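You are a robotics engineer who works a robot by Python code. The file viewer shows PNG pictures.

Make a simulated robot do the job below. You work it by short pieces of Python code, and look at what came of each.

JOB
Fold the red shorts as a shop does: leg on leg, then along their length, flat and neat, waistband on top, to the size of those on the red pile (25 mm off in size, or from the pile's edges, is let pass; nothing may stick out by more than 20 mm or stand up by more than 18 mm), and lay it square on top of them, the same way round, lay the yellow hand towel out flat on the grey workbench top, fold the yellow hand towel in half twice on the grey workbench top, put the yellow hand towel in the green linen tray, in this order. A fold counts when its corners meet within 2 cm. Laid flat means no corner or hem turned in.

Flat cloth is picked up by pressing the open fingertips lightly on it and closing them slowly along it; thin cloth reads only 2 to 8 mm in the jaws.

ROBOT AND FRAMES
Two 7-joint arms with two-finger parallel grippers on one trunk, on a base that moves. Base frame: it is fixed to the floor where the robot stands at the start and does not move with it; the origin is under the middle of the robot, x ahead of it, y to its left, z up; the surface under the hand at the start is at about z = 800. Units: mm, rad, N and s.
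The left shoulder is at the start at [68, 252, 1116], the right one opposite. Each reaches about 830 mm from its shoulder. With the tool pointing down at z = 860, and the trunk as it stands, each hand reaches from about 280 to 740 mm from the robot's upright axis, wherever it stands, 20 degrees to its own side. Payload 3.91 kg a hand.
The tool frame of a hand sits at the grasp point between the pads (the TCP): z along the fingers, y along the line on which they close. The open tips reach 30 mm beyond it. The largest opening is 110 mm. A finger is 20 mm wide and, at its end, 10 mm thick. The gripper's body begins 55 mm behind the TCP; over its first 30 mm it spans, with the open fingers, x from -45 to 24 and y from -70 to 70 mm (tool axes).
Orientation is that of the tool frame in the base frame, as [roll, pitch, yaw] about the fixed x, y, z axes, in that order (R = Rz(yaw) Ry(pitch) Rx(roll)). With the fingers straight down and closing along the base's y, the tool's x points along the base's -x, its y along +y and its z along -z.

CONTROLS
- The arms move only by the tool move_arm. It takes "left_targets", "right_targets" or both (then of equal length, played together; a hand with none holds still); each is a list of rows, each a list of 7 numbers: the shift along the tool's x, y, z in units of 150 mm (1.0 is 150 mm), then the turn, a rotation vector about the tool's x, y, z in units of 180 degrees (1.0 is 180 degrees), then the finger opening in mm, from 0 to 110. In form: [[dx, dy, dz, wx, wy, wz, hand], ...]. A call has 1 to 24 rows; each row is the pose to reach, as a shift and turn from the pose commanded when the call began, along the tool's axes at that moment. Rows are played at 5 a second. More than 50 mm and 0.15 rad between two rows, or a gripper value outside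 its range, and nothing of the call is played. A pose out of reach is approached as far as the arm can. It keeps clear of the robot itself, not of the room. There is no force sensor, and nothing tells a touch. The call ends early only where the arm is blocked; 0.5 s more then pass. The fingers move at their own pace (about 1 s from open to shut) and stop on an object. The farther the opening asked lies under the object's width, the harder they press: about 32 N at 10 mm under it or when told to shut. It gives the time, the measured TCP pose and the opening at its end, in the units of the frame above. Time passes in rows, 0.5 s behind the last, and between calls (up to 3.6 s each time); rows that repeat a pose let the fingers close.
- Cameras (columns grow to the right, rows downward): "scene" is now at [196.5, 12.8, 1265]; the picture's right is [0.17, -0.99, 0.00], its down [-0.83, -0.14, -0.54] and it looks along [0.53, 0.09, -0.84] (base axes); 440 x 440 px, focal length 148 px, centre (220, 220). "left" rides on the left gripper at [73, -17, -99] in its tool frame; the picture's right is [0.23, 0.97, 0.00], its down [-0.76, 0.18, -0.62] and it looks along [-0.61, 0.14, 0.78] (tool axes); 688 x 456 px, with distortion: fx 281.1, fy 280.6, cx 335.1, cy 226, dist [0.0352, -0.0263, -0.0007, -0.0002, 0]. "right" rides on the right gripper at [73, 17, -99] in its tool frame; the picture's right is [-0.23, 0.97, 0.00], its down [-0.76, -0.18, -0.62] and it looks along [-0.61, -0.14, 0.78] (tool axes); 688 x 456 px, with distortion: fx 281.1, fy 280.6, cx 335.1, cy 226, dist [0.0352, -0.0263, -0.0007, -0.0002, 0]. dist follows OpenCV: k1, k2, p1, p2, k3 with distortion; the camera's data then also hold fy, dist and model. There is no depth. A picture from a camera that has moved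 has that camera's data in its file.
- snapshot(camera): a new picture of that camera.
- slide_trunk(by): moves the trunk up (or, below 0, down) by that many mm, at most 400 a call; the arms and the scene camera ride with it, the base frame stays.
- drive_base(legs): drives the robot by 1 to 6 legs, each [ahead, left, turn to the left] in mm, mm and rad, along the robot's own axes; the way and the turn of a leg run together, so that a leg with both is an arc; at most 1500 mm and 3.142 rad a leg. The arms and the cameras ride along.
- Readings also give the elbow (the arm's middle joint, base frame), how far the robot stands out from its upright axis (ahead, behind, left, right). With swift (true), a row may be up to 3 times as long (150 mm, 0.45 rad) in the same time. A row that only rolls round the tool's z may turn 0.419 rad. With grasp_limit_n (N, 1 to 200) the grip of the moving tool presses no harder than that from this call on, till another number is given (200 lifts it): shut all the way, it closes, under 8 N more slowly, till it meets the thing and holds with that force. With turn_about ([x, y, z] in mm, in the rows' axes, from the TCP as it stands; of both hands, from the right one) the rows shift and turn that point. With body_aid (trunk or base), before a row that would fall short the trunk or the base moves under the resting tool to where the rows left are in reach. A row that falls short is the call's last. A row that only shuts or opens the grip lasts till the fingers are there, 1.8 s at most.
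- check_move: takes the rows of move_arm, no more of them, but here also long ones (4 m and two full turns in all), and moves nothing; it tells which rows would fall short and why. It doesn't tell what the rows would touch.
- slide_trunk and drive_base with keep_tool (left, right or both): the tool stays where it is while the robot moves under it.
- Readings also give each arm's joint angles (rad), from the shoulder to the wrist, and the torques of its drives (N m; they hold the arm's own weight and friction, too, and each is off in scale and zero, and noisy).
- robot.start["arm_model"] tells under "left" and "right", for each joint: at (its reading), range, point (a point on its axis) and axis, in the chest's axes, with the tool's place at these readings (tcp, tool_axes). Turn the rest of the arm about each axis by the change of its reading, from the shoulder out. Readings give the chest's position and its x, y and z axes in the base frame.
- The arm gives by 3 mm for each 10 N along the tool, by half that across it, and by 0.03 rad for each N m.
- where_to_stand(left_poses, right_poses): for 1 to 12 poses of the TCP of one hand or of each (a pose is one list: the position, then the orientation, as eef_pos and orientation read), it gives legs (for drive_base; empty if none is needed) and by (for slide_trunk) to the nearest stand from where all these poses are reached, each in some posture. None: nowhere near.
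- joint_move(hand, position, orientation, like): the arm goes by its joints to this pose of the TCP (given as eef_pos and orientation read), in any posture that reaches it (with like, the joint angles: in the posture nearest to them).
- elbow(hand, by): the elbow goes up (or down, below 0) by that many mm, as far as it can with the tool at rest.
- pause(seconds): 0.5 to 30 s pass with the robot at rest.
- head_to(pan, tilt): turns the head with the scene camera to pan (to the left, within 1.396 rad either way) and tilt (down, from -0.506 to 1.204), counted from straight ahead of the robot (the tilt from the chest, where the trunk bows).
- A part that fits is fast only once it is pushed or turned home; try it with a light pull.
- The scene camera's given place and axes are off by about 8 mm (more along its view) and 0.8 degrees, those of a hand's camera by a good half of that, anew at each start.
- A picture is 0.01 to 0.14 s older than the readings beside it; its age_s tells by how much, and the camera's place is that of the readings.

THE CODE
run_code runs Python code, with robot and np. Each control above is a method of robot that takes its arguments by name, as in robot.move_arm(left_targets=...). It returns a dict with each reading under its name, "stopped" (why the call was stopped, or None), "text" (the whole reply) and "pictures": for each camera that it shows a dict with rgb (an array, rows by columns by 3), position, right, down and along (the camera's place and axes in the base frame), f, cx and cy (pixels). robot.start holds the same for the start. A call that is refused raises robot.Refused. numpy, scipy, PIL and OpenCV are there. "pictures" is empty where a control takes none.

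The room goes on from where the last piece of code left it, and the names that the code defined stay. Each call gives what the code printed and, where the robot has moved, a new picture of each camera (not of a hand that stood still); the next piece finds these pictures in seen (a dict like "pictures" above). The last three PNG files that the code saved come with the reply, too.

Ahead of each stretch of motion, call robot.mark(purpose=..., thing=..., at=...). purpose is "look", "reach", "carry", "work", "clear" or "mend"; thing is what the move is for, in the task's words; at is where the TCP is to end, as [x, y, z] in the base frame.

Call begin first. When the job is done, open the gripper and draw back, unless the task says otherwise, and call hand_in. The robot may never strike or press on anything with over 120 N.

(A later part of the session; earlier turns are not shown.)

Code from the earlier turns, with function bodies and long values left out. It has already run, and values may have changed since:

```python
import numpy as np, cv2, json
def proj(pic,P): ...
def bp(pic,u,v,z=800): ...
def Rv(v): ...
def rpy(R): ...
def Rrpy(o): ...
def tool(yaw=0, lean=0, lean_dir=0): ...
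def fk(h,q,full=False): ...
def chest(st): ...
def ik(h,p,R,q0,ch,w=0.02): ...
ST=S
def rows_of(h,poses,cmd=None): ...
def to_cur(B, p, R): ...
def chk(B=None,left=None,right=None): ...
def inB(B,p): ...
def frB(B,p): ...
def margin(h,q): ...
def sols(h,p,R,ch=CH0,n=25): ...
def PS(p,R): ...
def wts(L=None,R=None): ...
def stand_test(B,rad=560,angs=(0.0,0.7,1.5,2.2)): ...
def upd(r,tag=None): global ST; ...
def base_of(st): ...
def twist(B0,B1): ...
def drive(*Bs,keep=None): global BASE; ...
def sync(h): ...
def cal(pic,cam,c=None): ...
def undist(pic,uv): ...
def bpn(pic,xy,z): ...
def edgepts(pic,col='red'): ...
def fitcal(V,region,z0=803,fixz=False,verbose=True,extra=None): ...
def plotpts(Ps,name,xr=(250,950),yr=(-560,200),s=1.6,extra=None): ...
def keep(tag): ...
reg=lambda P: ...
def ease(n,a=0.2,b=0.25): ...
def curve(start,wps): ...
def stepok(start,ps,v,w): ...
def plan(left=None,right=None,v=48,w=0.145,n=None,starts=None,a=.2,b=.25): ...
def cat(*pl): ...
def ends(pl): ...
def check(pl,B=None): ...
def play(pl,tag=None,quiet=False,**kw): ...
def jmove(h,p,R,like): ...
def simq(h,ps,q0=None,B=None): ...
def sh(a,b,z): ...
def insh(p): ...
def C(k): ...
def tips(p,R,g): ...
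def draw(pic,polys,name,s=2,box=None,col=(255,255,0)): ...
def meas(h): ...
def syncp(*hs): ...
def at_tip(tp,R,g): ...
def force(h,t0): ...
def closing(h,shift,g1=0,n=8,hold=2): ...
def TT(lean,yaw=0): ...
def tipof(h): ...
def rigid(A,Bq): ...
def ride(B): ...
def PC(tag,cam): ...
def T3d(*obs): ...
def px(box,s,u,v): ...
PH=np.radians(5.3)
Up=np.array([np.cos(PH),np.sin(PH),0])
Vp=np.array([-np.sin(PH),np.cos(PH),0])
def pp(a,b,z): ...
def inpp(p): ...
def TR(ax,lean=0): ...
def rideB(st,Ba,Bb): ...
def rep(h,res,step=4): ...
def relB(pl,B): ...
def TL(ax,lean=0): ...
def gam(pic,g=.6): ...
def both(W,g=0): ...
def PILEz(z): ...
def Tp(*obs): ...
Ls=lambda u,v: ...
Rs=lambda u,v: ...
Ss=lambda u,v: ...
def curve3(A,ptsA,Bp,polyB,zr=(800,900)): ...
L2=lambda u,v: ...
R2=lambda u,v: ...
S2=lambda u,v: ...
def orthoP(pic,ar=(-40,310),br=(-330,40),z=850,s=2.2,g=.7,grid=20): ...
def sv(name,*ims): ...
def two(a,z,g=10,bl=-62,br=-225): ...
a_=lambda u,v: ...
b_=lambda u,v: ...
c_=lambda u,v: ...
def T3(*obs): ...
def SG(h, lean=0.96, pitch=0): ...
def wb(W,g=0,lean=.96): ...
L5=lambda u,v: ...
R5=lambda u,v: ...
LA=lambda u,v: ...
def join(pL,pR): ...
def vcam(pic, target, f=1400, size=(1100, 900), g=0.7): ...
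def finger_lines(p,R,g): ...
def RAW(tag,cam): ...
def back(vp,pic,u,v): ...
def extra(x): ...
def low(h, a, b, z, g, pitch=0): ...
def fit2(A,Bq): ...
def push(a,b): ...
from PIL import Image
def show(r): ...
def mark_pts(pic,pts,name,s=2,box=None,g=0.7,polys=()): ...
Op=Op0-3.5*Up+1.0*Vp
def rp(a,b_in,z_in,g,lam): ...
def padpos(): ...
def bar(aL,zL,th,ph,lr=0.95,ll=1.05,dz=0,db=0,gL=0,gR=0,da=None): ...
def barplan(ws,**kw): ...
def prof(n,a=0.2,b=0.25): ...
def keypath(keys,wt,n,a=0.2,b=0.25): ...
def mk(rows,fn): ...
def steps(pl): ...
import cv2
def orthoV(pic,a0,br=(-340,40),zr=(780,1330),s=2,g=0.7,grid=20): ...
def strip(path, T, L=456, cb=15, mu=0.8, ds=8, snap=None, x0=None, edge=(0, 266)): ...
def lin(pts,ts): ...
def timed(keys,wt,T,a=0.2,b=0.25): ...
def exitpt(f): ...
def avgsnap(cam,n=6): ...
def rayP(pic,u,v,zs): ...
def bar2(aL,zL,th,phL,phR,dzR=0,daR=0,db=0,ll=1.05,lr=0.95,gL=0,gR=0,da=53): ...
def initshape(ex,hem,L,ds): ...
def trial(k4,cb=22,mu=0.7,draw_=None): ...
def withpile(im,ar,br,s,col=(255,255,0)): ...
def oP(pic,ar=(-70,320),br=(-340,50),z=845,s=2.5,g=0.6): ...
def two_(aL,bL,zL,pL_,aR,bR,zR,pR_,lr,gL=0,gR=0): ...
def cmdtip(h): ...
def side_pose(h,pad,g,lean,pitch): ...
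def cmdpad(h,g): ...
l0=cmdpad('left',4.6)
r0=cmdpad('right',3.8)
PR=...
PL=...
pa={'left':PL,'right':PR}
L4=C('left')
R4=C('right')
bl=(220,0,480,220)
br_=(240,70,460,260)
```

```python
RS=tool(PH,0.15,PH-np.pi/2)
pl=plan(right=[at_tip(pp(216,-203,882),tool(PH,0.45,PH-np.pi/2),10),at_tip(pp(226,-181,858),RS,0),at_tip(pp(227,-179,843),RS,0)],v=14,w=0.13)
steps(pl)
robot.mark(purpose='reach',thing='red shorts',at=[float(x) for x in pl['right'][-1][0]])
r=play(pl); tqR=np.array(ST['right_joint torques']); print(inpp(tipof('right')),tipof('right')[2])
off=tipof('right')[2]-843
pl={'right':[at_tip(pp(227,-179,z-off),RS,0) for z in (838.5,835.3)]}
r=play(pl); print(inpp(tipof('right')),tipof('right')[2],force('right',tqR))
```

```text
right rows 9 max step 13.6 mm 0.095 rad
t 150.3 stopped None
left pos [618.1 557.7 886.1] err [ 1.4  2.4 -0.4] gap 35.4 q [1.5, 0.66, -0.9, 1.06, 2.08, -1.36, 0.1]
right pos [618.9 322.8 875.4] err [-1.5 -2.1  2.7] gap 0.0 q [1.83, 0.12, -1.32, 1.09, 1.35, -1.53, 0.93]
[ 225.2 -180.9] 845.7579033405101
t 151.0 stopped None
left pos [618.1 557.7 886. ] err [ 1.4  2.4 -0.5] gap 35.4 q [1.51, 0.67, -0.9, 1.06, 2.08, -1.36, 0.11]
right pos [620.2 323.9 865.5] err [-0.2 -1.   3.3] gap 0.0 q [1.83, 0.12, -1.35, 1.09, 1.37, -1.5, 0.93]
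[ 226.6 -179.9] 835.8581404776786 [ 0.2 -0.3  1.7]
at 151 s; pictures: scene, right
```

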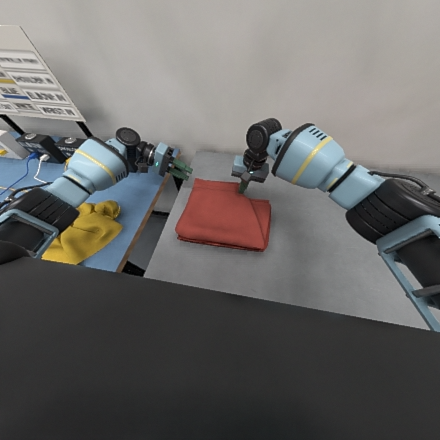

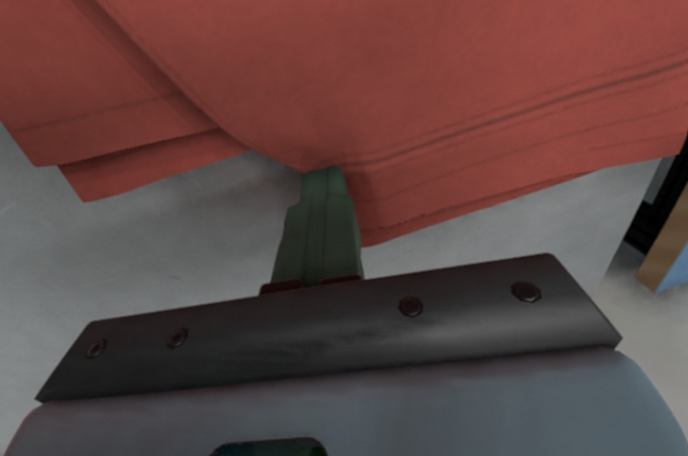

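```python
seen['left']=avgsnap('left',3); keep('str0')
zc=cmdtip('right')[2]
pl={'right':[at_tip(pp(a,b,zc-0.4),RS,0) for a,b in ((230,-178.7),(234,-178.2),(237,-177.8))]}
robot.mark(purpose='work',thing='red shorts',at=[float(x) for x in pl['right'][-1][0]])
r=play(pl); print(inpp(tipof('right')),tipof('right')[2],force('right',tqR))
seen['left']=avgsnap('left',3); 
bx=(215,20,335,150)
sv('a.png',mark_pts(PC('str0','left'),[],None,5.5,bx,g=0.6),mark_pts(C('left'),[],None,5.5,bx,g=0.6))
```

```text
t 151.9 stopped None
left pos [617.  558.4 885.8] err [ 0.3  3.1 -0.7] gap 35.4 q [1.51, 0.67, -0.9, 1.06, 2.08, -1.36, 0.1]
right pos [628.2 326.5 865.2] err [-2.  -0.6  3.4] gap 0.0 q [1.84, 0.09, -1.35, 1.01, 1.37, -1.5, 0.89]
[ 234.7 -178. ] 835.5584961822457 [-3.6 -2.1  3.9]
at 152 s; pictures: scene, right, a.png
```

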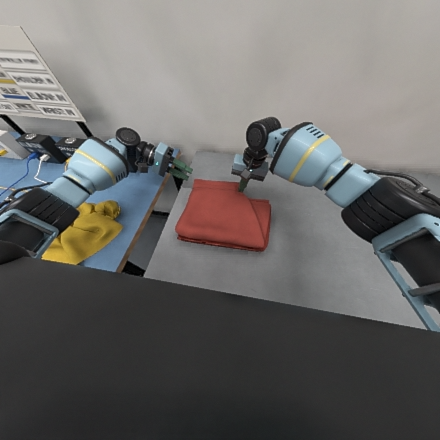

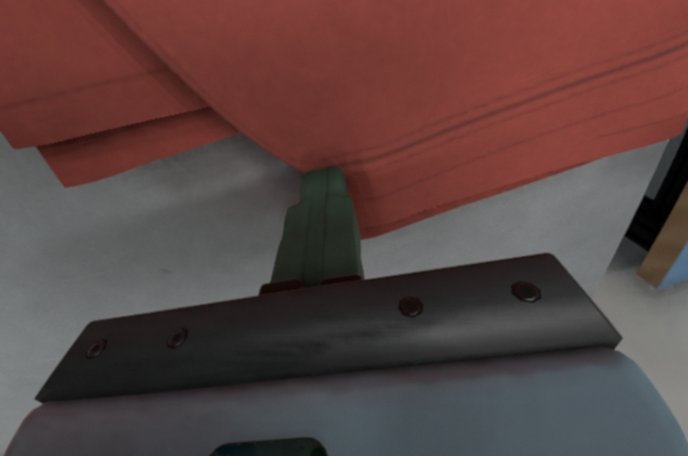

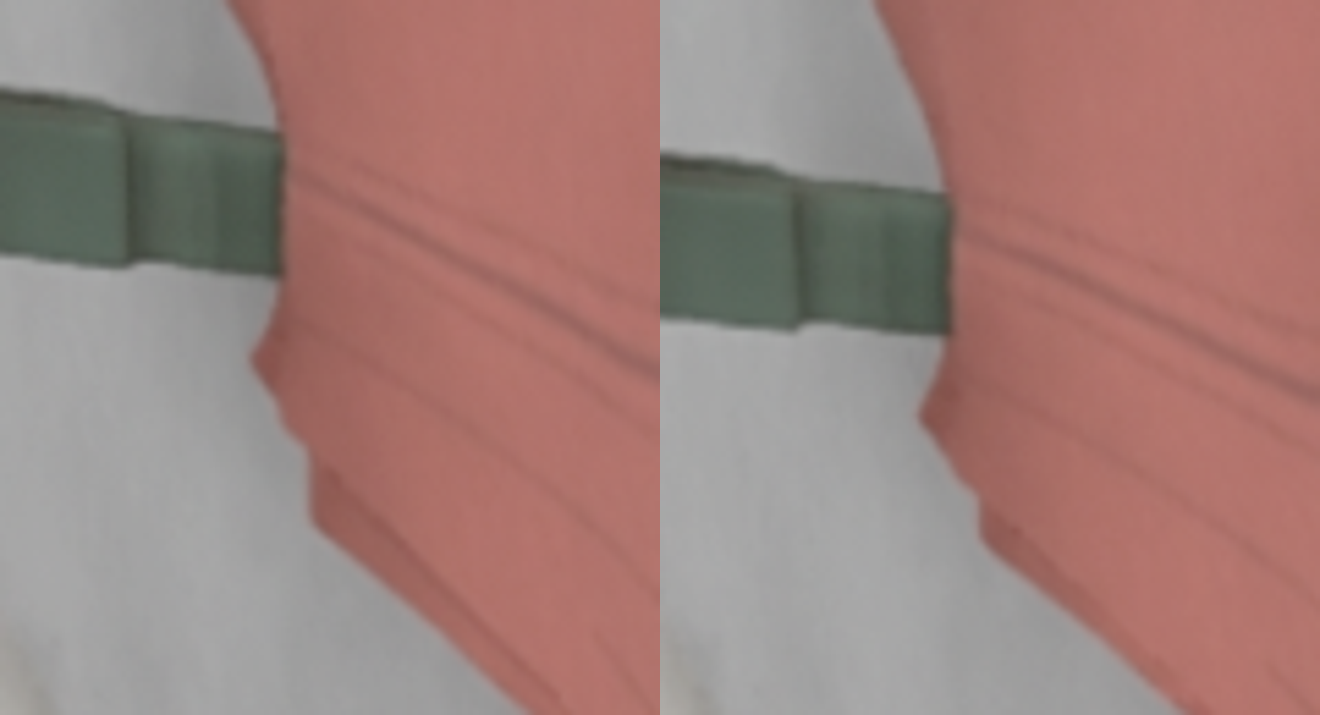

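```python
keep('str1')
for t,lo,hi in (('str0',(315,522),(252,360)),('str1',(982-660,542),(920-660,416))):
    P=PC(t,'left'); print(t,'low',rayP(P,*px(bx,5.5,*lo),(832,835)),'top',rayP(P,*px(bx,5.5,*hi),(840,844,848)))
for t in ('free3','str1'):
    oP(PC(t,'scene')).save('a.png' if t=='free3' else 'b.png')
```

```text
str0 low [(280, -178, 832), (277, -170, 835)] top [(255, -193, 840), (251, -181, 844), (248, -169, 848)]
str1 low [(282, -174, 832), (279, -166, 835)] top [(263, -189, 840), (259, -177, 844), (255, -166, 848)]
at 152 s; pictures: a.png, b.png
```

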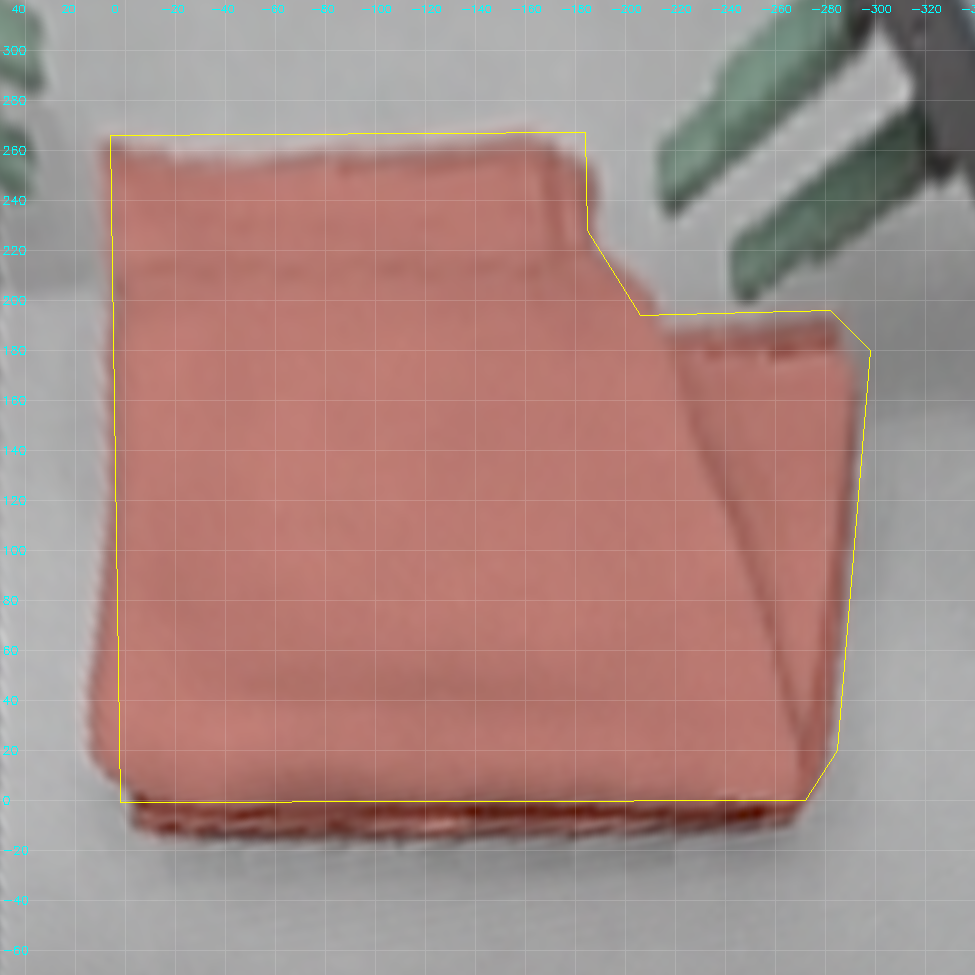

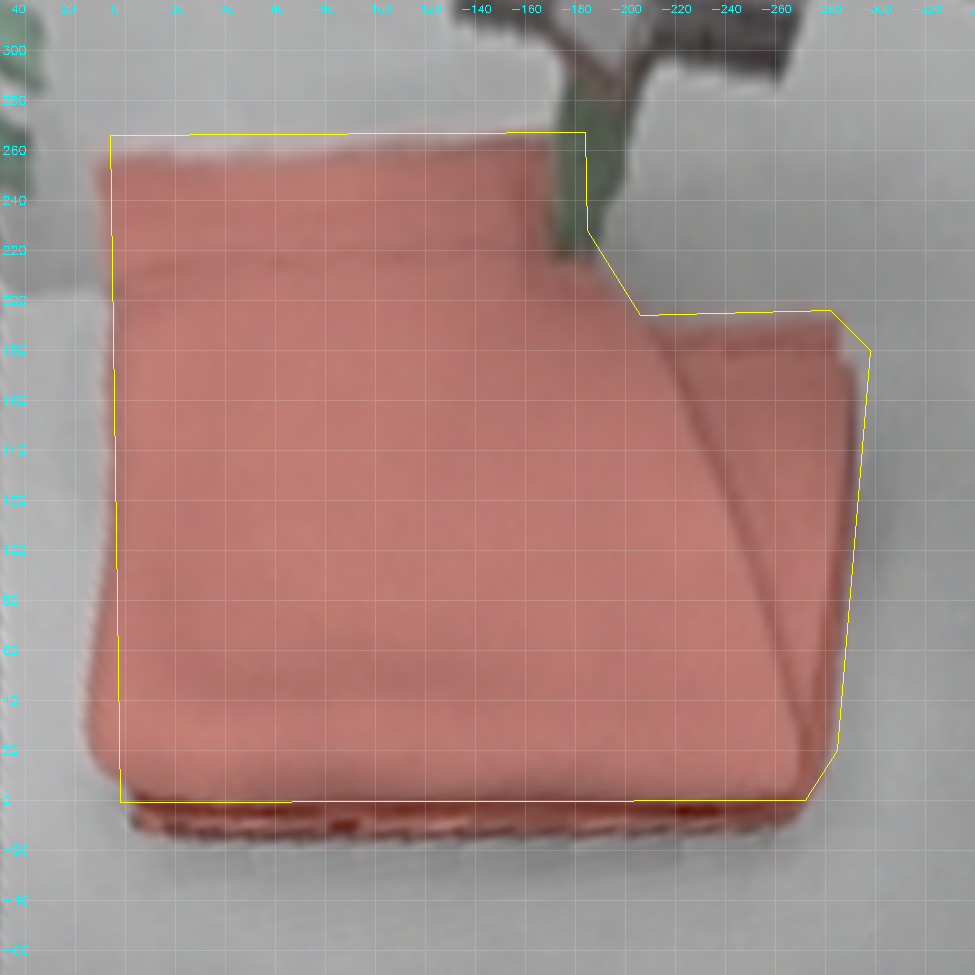

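```python
pa={'right':[at_tip(pp(241,-176,zc+0.4),RS,0),at_tip(pp(242,-175,zc+5),RS,0)]}
pb=plan(right=[at_tip(pp(236,-182,862),RS,0),at_tip(pp(200,-232,876),RS,0),at_tip(pp(158,-273,860),RS,0),at_tip(pp(153,-277,842),RS,0)],starts={'right':pa['right'][-1]},v=26,a=0.1)
pl=cat(pa,pb); steps(pl)
robot.mark(purpose='work',thing='red shorts',at=[float(x) for x in pl['right'][-1][0]])
r=play(pl); tqR=np.array(ST['right_joint torques']); print(inpp(tipof('right')),tipof('right')[2])
seen['left']=avgsnap('left',3)
sv('a.png',mark_pts(PC('free3','left'),[],None,5.5,bx,g=0.6),mark_pts(C('left'),[],None,5.5,bx,g=0.6))
```

```text
right rows 11 max step 24.8 mm 0.000 rad
t 154.7 stopped None
left pos [618.9 558.4 885.7] err [ 2.2  3.1 -0.8] gap 35.4 q [1.5, 0.66, -0.9, 1.05, 2.08, -1.36, 0.1]
right pos [554.3 221.  873.8] err [-1.5  0.5  2.1] gap 0.0 q [1.74, 0.51, -1.31, 1.65, 1.38, -1.56, 1.09]
[ 151.5 -276.3] 844.1580070880991
at 155 s; pictures: scene, right, a.png
```

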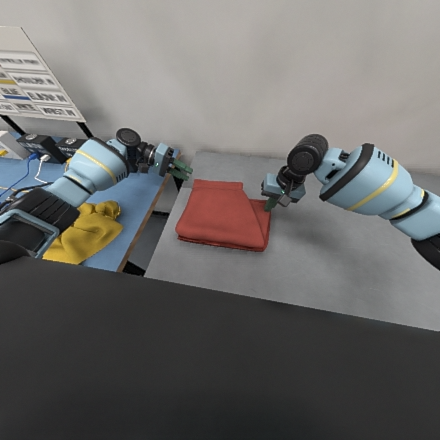

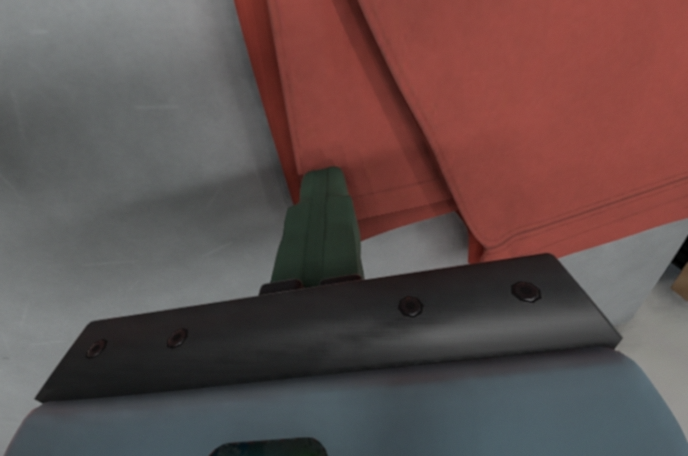

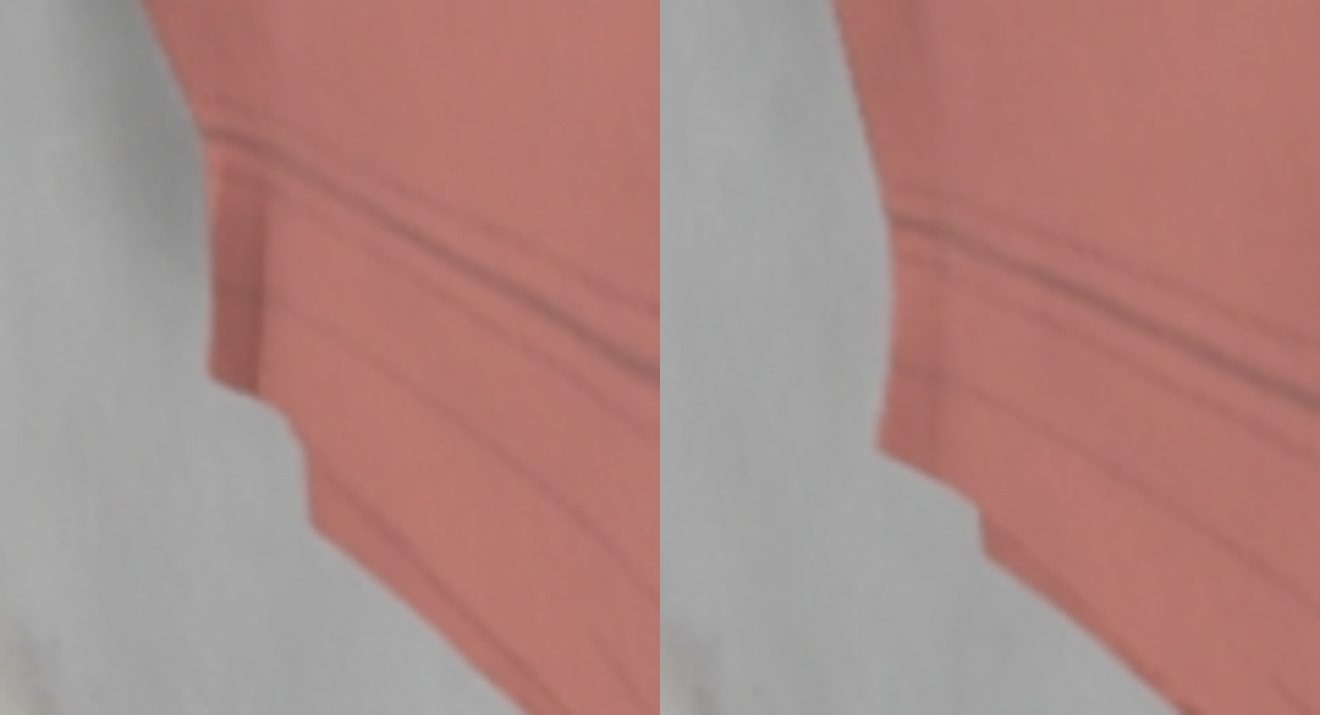

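```python
keep('str2')
off=tipof('right')[2]-842
pl={'right':[at_tip(pp(153,-277,z-off),RS,0) for z in (838,835.2)]}
robot.mark(purpose='work',thing='red shorts',at=[float(x) for x in at_tip(pp(171,-275,835),RS,0)[0]])
r=play(pl,quiet=True); print(inpp(tipof('right')),tipof('right')[2],force('right',tqR))
zc=cmdtip('right')[2]; f=force('right',tqR)[2]
dz=float(np.clip((f-2.0)*0.3,-0.8,1.5)); print(dz)
pl={'right':[at_tip(pp(a,b,zc+dz),RS,0) for a,b in ((156,-276.7),(161,-276.2),(167,-275.6),(171,-275))]}
r=play(pl); print(inpp(tipof('right')),tipof('right')[2],force('right',tqR))
oP(cal(r['pictures']['scene'],'scene') if False else C('scene')).save('a.png') if False else None
```

```text
[ 153.1 -276.7] 836.5578292350153 [1.5 0.  4.6]
0.7893762552129441
t 156.6 stopped None
left pos [618.6 558.4 885.7] err [ 1.9  3.1 -0.8] gap 35.4 q [1.5, 0.66, -0.9, 1.05, 2.08, -1.36, 0.1]
right pos [573.1 223.1 867.5] err [-0.4 -1.1  4. ] gap 0.0 q [1.74, 0.48, -1.31, 1.56, 1.37, -1.55, 1.04]
[ 170.3 -275.9] 837.8633524976358 [-3.2 -1.1  2.4]
at 157 s; pictures: scene, right
```

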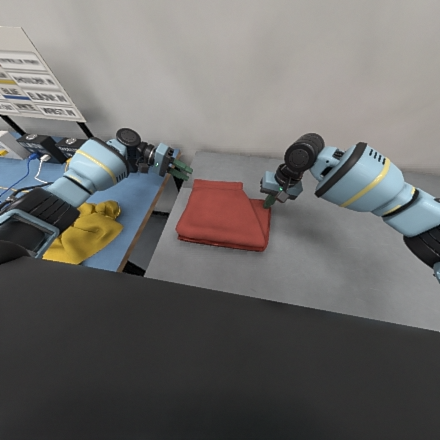

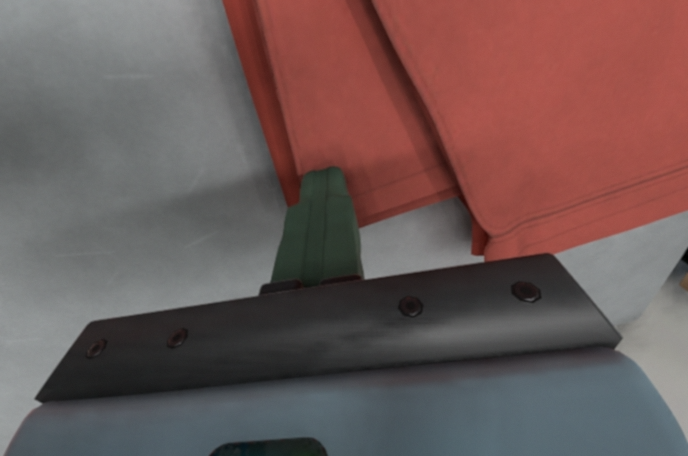

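```python
hl=at_tip(pp(32,-30,915),tool(PH,0.35,PH+np.pi/2),60); hr=at_tip(pp(32,-245,915),tool(PH,0.35,PH-np.pi/2),60)
pL=plan(left=[at_tip(pp(170,22,912),SG('left',0.75,0),46),hl],n=10)
pR=plan(right=[at_tip(pp(168,-276,858),RS,2),at_tip(pp(125,-268,898),tool(PH,0.22,PH-np.pi/2),30),hr],n=10)
pl=join(pL,pR); steps(pl); check(pl)
robot.mark(purpose='reach',thing='red shorts',at=[float(x) for x in hl[0]])
r=play(pl)
```

```text
left rows 10 max step 33.3 mm 0.093 rad
right rows 10 max step 24.5 mm 0.030 rad
rows 10 | every row is in reach
t 159.3 stopped None
left pos [411.7 472.3 941.3] err [ 0.6  2.3 -1.9] gap 59.8 q [1.71, 0.92, -1.15, 2.21, 1.59, -1.48, 1.25]
right pos [433.1 235.1 943.7] err [ 0.2 -0.3  0.5] gap 59.8 q [1.73, 0.64, -1.17, 2.15, 1.49, -1.53, 1.44]
at 159 s; pictures: scene, right, left
```

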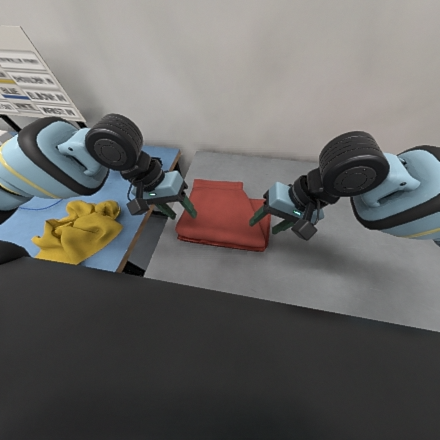

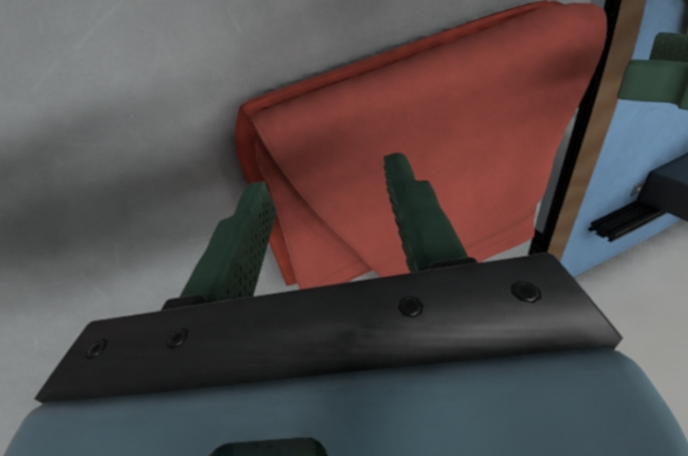

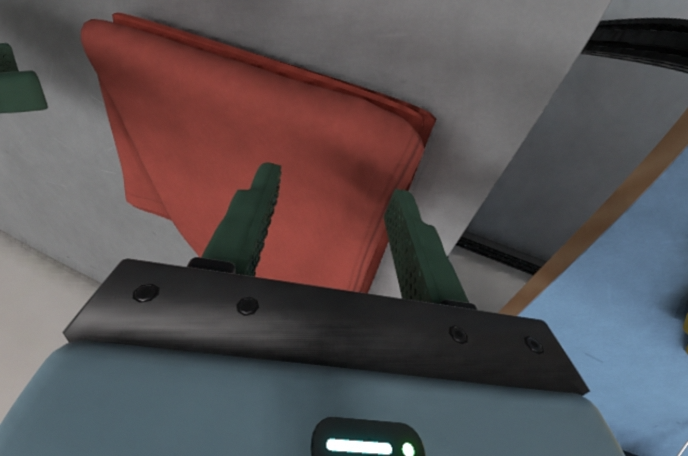

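```python
for c in ('scene','left','right'): seen[c]=avgsnap(c,4)
keep('overf')
L4=C('left'); R4=C('right'); Sc=C('scene')
ar=(-40,140)
a=oP(L4,ar=ar,z=850,s=3); b=oP(R4,ar=ar,z=850,s=3)
im=Image.new('RGB',(a.width,a.height*2)); im.paste(a,(0,0)); im.paste(b,(0,a.height)); im.save('a.png')
mark_pts(L4,[],'b.png',7,(330,70,470,220),g=0.6)
mark_pts(R4,[],'c.png',3,(210,0,630,250),g=0.6)
```

```text
at 159 s; pictures: a.png, b.png, c.png
```

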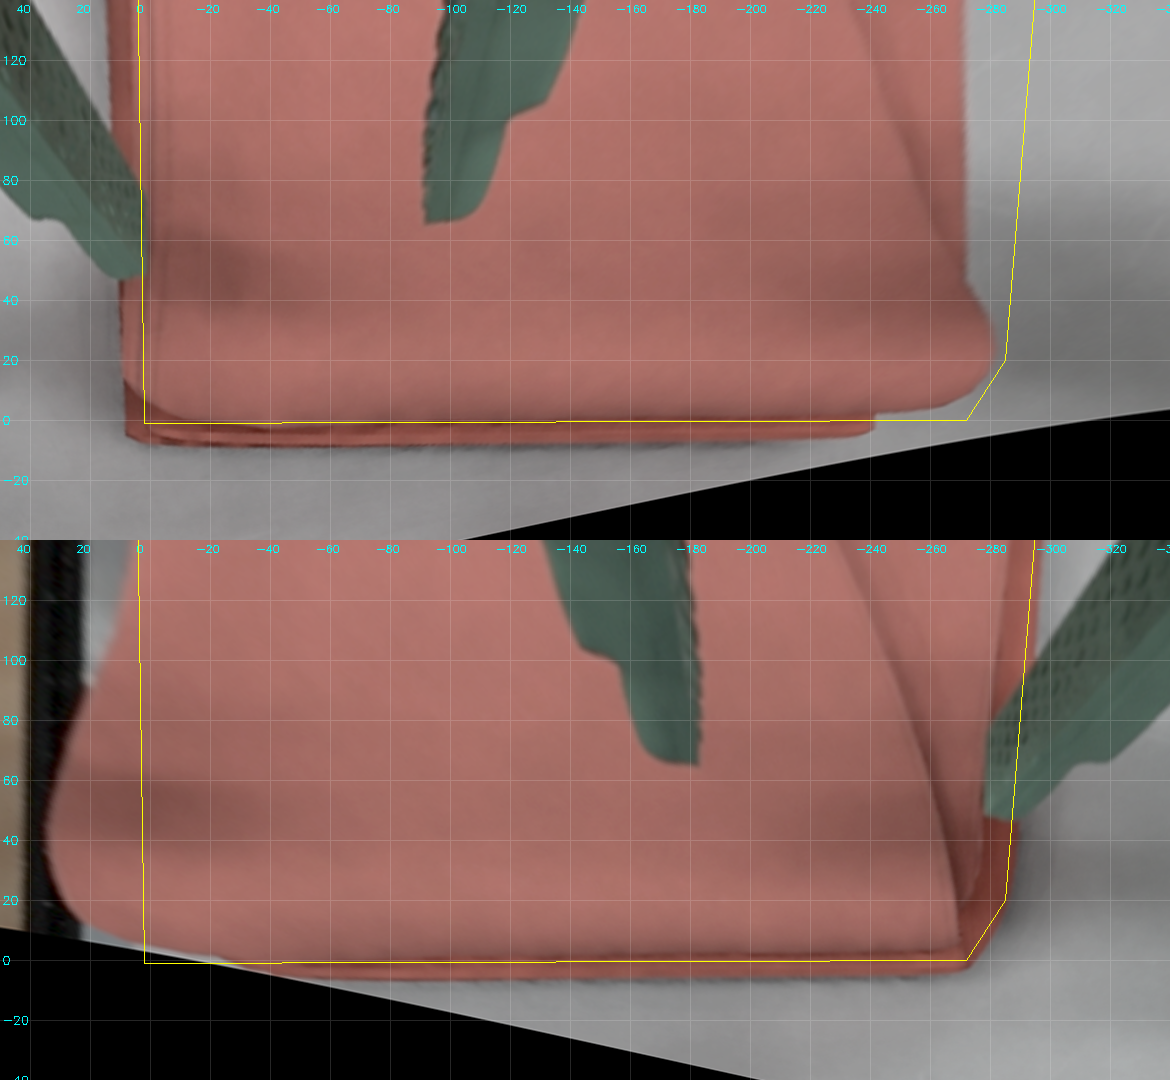

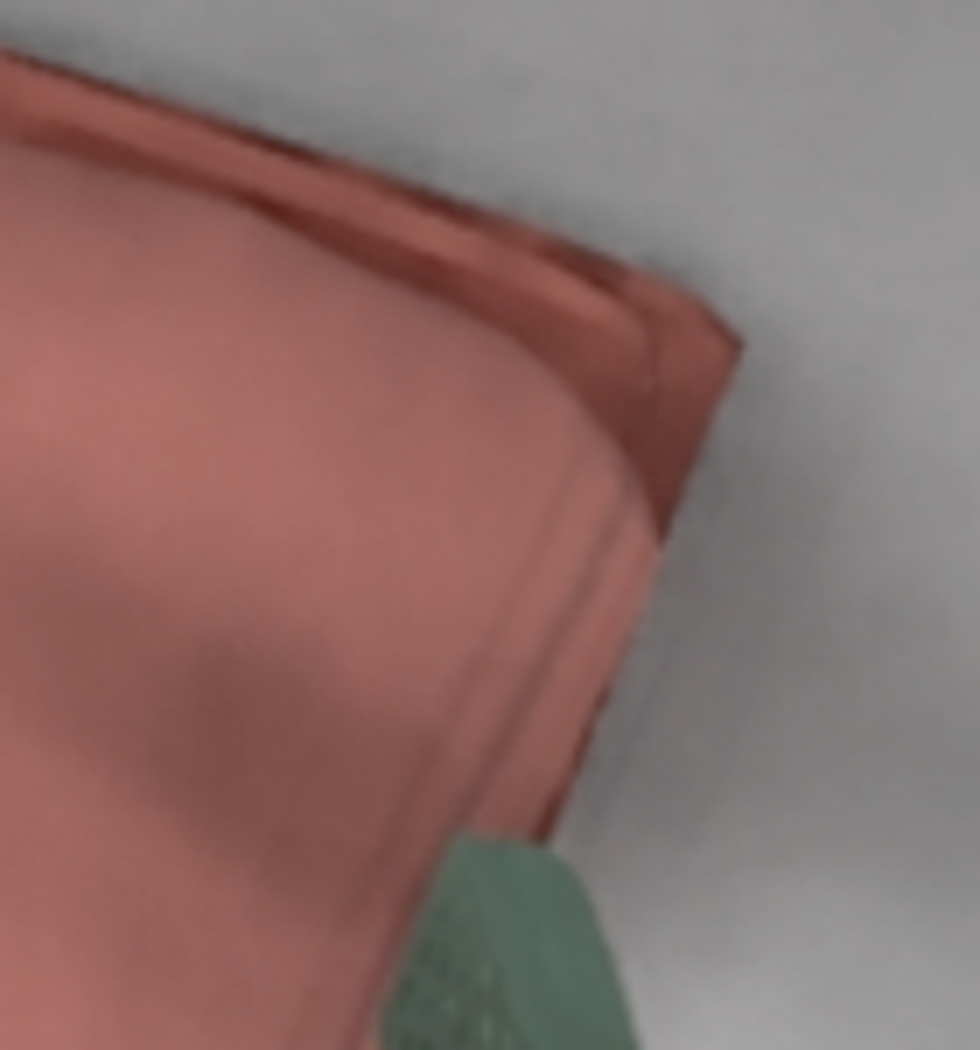

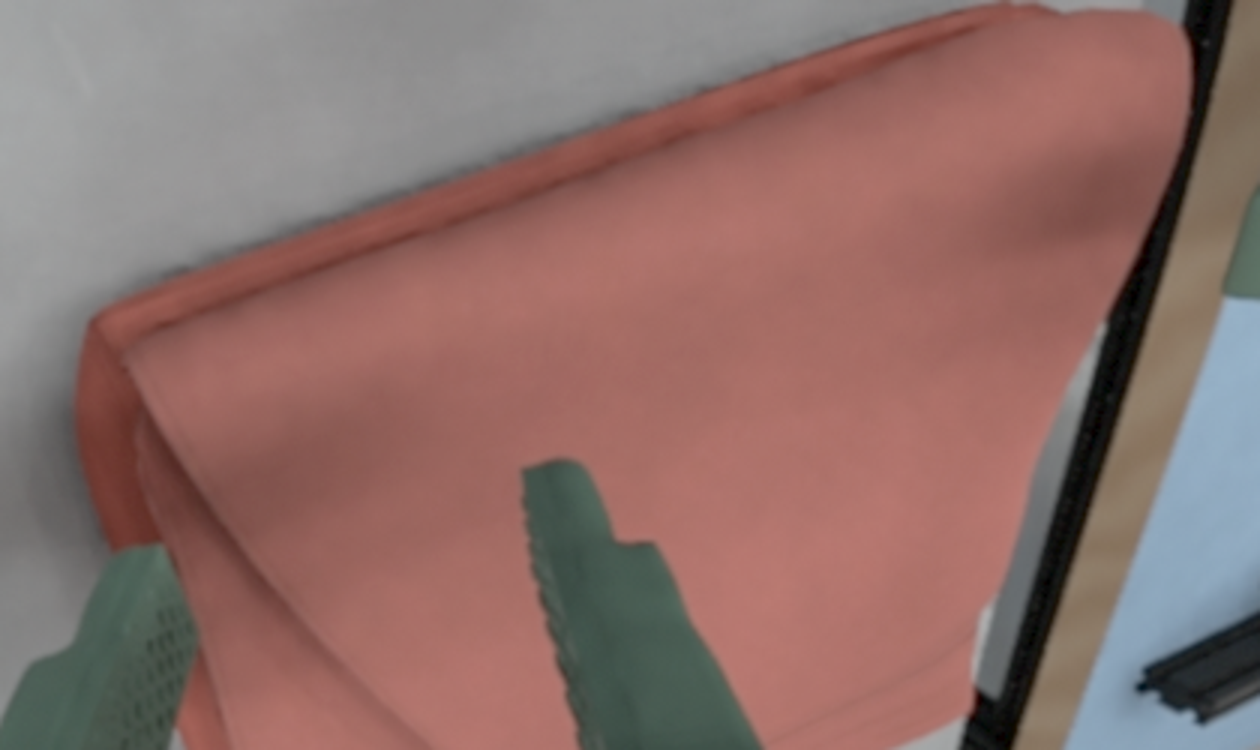

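```python
syncp()
RV=tool(PH,0.0,0)
def press_plan(bL,bR,g,a=16,z=837,zup=895,hold=4):
    dn=plan(left=[at_tip(pp(a+3,bL+2,885),tool(PH,0.06,PH+np.pi/2),g),at_tip(pp(a,bL,862),RV,g),at_tip(pp(a,bL,z),RV,g)],right=[at_tip(pp(a+3,bR-3,885),tool(PH,0.06,PH-np.pi/2),g),at_tip(pp(a,bR,862),RV,g),at_tip(pp(a,bR,z),RV,g)],n=9,a=0.15,b=0.5)
    for h in dn: dn[h]=dn[h]+[dn[h][-1]]*hold
    return dn
pl=press_plan(-44,-222,62,hold=2); steps(pl); check(pl)
print([ (round((p+30*R[:,2])[2]), np.round(inpp(p+30*R[:,2])).tolist()) for p,R,g in pl['left']])
tqL=np.array(ST['left_joint torques']); tqR=np.array(ST['right_joint torques'])
```

```text
left rows 11 max step 19.9 mm 0.068 rad
right rows 11 max step 19.8 mm 0.068 rad
rows 11 | every row is in reach
[(912, [31.0, -30.0]), (908, [28.0, -34.0]), (902, [24.0, -37.0]), (893, [21.0, -40.0]), (882, [18.0, -43.0]), (862, [16.0, -44.0]), (849, [16.0, -44.0]), (840, [16.0, -44.0]), (837, [16.0, -44.0]), (837, [16.0, -44.0]), (837, [16.0, -44.0])]
at 159 s; pictures: scene
```

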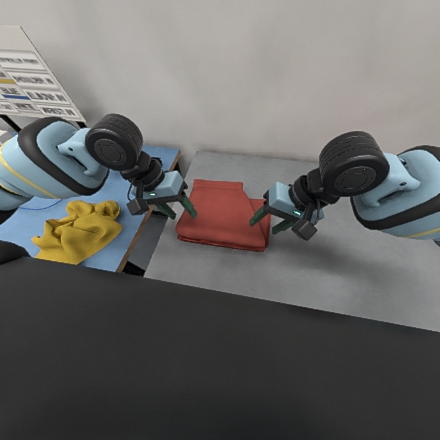

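```python
robot.mark(purpose='work',thing='red shorts',at=[float(x) for x in pl['left'][-1][0]])
r=play(pl); padpos(); print(force('left',tqL),force('right',tqR))
```

```text
t 161.5 stopped None
left pos [400.  443.5 873.8] err [ 2.6 -0.8  6.8] gap 60.7 q [1.73, 0.67, -1.39, 2.18, 1.34, -1.7, 1.47]
right pos [412.8 267.2 870.9] err [-1.1  0.1  3.9] gap 61.9 q [1.76, 0.39, -1.44, 2.04, 1.33, -1.7, 1.61]
left 1 [ 18.7 -14.5] 844.0
left -1 [ 18.5 -75.2] 843.6
right 1 [  14.8 -190.7] 841.1
right -1 [  14.8 -252.6] 840.7
[4.7 0.2 6.5] [-0.6 -0.1  2.6]
at 162 s; pictures: scene, right, left
```

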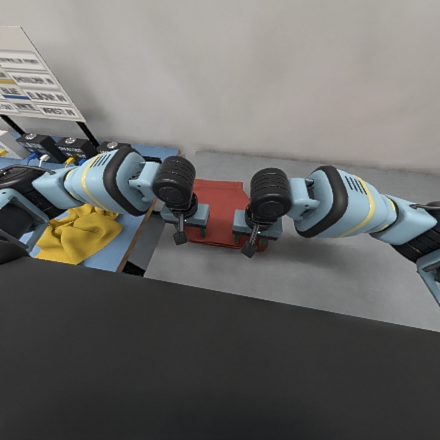

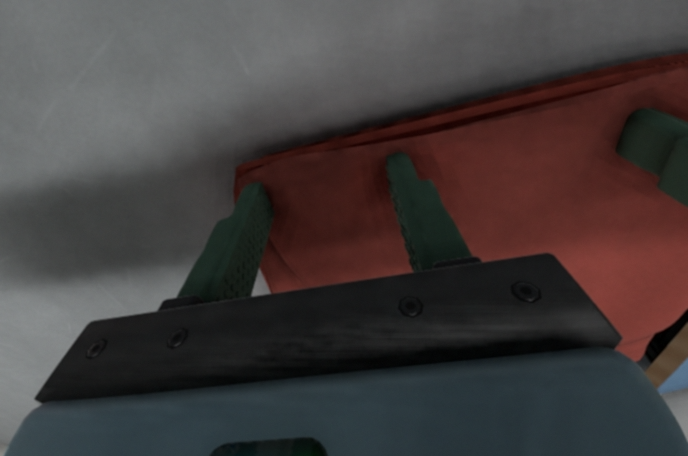

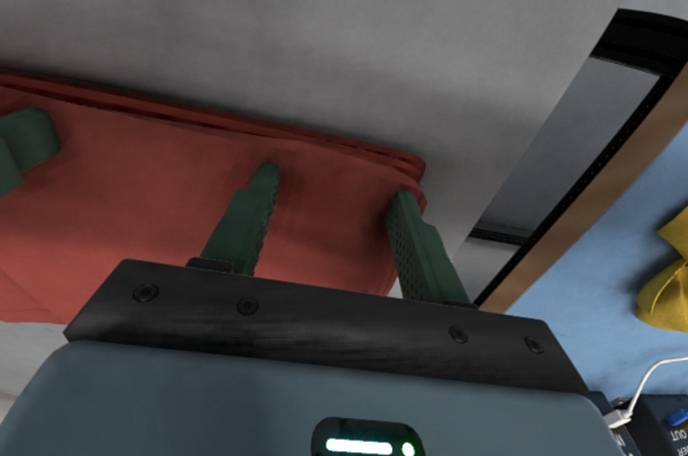

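```python
pa={'left':[at_tip(pp(16,-44,z),RV,62) for z in (835,834,834)],'right':[at_tip(pp(16,-222,z),RV,62) for z in (835.3,834.5,834.5)]}
robot.mark(purpose='work',thing='red shorts',at=[float(x) for x in pa['left'][-1][0]])
r=play(pa,quiet=True); padpos(); print(force('left',tqL),force('right',tqR))
hl=at_tip(pp(32,-30,905),tool(PH,0.3,PH+np.pi/2),62); hr=at_tip(pp(32,-240,905),tool(PH,0.3,PH-np.pi/2),62)
pl=plan(left=[at_tip(pp(16,-44,865),RV,62),hl],right=[at_tip(pp(16,-222,865),RV,62),hr],n=7)
steps(pl)
robot.mark(purpose='clear',thing='red shorts',at=[float(x) for x in hl[0]])
r=play(pl)
```

```text
left 1 [ 18.9 -14.4] 842.3
left -1 [ 18.7 -75.1] 841.7
right 1 [  14.6 -191.2] 840.6
right -1 [  14.5 -253.1] 840.2
[ 2.6 -0.  13.5] [ 0.7 -2.2  6.2]
left rows 7 max step 20.0 mm 0.069 rad
right rows 7 max step 19.8 mm 0.069 rad
t 164.2 stopped None
left pos [412.6 469.8 934.5] err [1.4 1.2 0.8] gap 60.6 q [1.72, 0.88, -1.17, 2.2, 1.56, -1.52, 1.27]
right pos [433.  241.5 935.6] err [ 0.7 -0.3  1.9] gap 61.9 q [1.74, 0.61, -1.22, 2.14, 1.47, -1.55, 1.47]
at 164 s; pictures: scene, right, left
```

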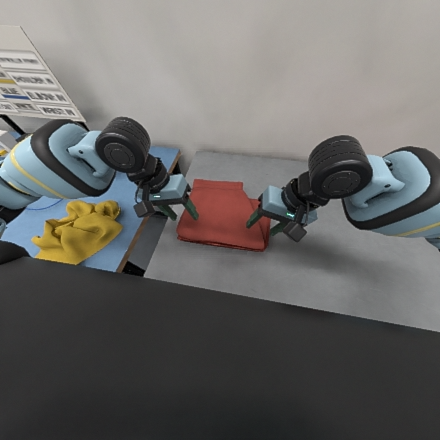

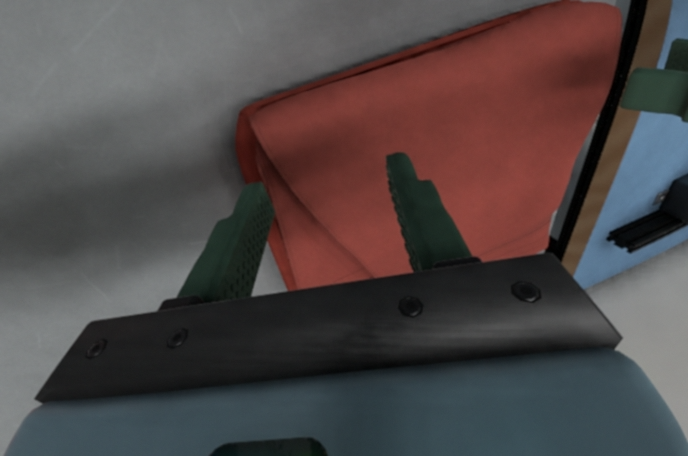

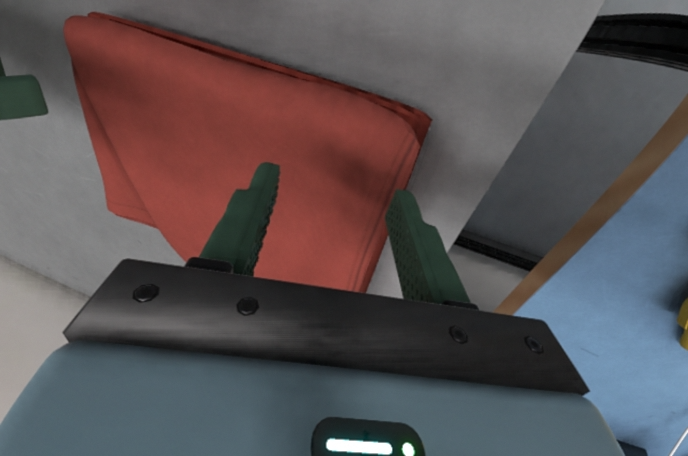

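```python
for c in ('scene','left','right'): seen[c]=avgsnap(c,4)
keep('overf2')
L4=C('left'); R4=C('right'); Sc=C('scene')
ar=(-40,140)
a=oP(L4,ar=ar,z=850,s=3); b=oP(R4,ar=ar,z=850,s=3)
im=Image.new('RGB',(a.width,a.height*2)); im.paste(a,(0,0)); im.paste(b,(0,a.height)); im.save('a.png')
oP(Sc,z=845).save('b.png')
for P in (L4,R4,Sc): print(inpp(np.array(P['position'])),P['position'][2])
```

```text
[-43.9  -7.4] 1035.4381066088174
[ -39.2 -260.2] 1036.728716337736
[-182.3 -166.3] 1262.6855791598941
at 164 s; pictures: a.png, b.png
```

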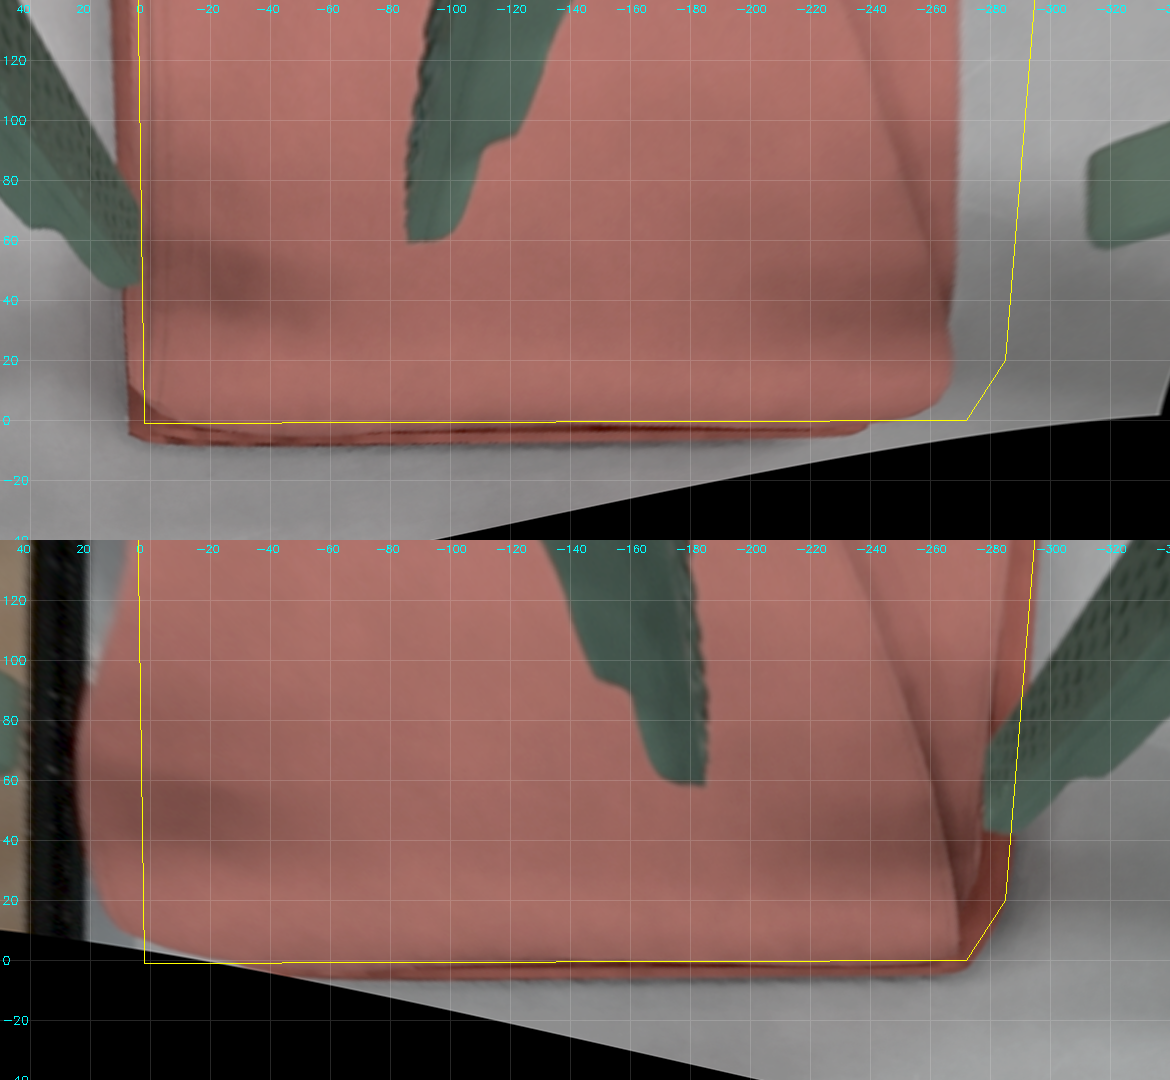

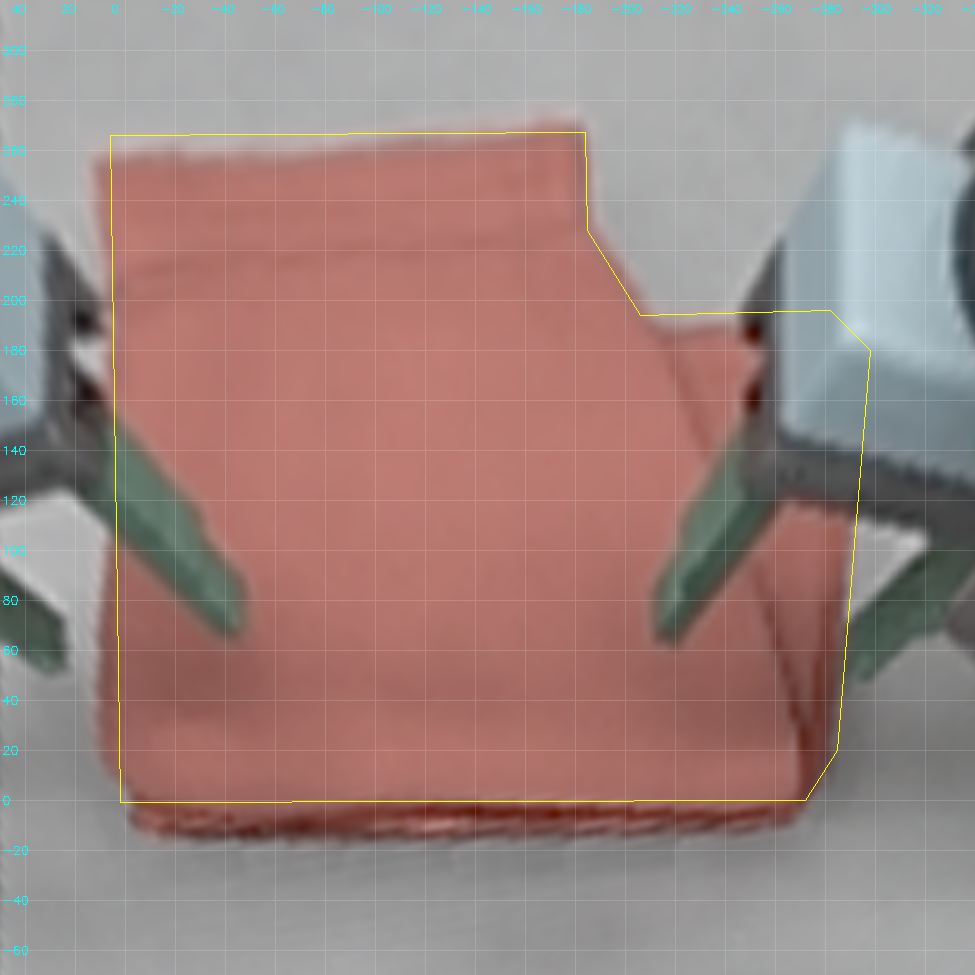

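```python
for c in ('left','right'): seen[c]=avgsnap(c,24)
keep('overf3')
L4=C('left'); R4=C('right')
def orthoG(pic,A,Bq,z,ch=None):
    P=Op[None,None]+A[...,None]*Up[None,None]+Bq[...,None]*Vp[None,None]+np.array([0,0,z])
    uv=np.array(proj(pic,P.reshape(-1,3))); uv=uv if uv.shape[0]>3 else uv.T
    mx=uv[:,0].reshape(A.shape).astype(np.float32); my=uv[:,1].reshape(A.shape).astype(np.float32)
    G=pic['rgb'].astype(np.float32); I=np.log(G.sum(2)+10); red=((G[...,0]>1.45*G[...,1])).astype(np.float32)
    red=cv2.erode(red,np.ones((5,5)))
    return cv2.remap(I,mx,my,cv2.INTER_CUBIC),cv2.remap(red,mx,my,cv2.INTER_NEAREST)
def sweep(P1,P2,ar=(-10,280),br=(-310,20),zs=np.arange(826,880,1.0),s1=1.5,s2=6,win=9):
    Bq,A=np.meshgrid(np.arange(br[1],br[0],-1.),np.arange(ar[1],ar[0],-1.)); out=[]
    gb=lambda x,s: cv2.GaussianBlur(x,(0,0),s)
    for z in zs:
        ims=[]
        for P in (P1,P2):
            I,m=orthoG(P,A,Bq,z); h=(gb(I*m,s1)/(gb(m,s1)+1e-6)-gb(I*m,s2)/(gb(m,s2)+1e-6))*m; ims.append((h,m))
        m=ims[0][1]*ims[1][1]; a,b=ims[0][0]*m,ims[1][0]*m
        c=gb(a*b,win)/np.sqrt(gb(a*a,win)*gb(b*b,win)+1e-14); c[gb(m,win)<0.5]=-1; out.append(c)
    out=np.array(out); return A,Bq,zs[out.argmax(0)],out.max(0),ims
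A,Bq,Z,Cn,ims=sweep(L4,R4)
print('      '+' '.join('%4d'%b for b in range(0,-290,-20)))
for a in range(250,0,-15):
    i=280-a; print('%4d: '%a+' '.join(('%4d'%Z[i,20-b] if Cn[i,20-b]>0.55 else '   .') for b in range(0,-290,-20)))
Image.fromarray(np.clip(np.hstack([ims[0][0],ims[1][0]])*6000+128,0,255).astype(np.uint8)).resize((1320,580)).save('a.png')
```

```text
0  -20  -40  -60  -80 -100 -120 -140 -160 -180 -200 -220 -240 -260 -280
 250:    .    .    .    .    .    .    .    .    .    .    .    .    .    .    .
 235:    .    .    .    .    .    .    .    .    .    .    .    .    .    .    .
 220:    .    .    .    .    .    .    .    .    .    .    .    .    .    .    .
 205:    .    .    .    .    .    .    .    .    .    .    .    .    .    .    .
 190:    .    .    .    .    .    .    .    .    .    .    .    .    .    .    .
 175:    .    .    .    .    .    .    .    .    .    .  850  849  848    .    .
 160:    .    .    .  851  848    .    .    .    .    .  850  850  850    .    .
 145:  849  861    .    .  848    .    .    .    .    .  850  850  850    .  840
 130:  850  861    .    .    .    .    .    .    .    .    .  850  850  850  840
 115:    .    .    .  850  848    .    .  870    .  830    .  850  849  849    .
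 100:    .    .  851    .    .    .    .  845    .    .    .  850  849  848  826
  85:    .  845    .    .    .    .  845    .    .    .  854  848  848  848  827
  70:    .  852  845  843    .    .    .    .    .  837  846  847  848  848    .
  55:  866  854  851  850    .    .    .  846  846  847  847  847  848  848    .
  40:    .  854  852  839    .  826  833  833  826  849  849  850  849  848    .
  25:    .  852  839  847  838  859  836  833  826  830  835  851  830    .    .
  10:    .  829  826  827  855  872  879  828  829  830  826  835  828  828    .
at 164 s; pictures: a.png
```

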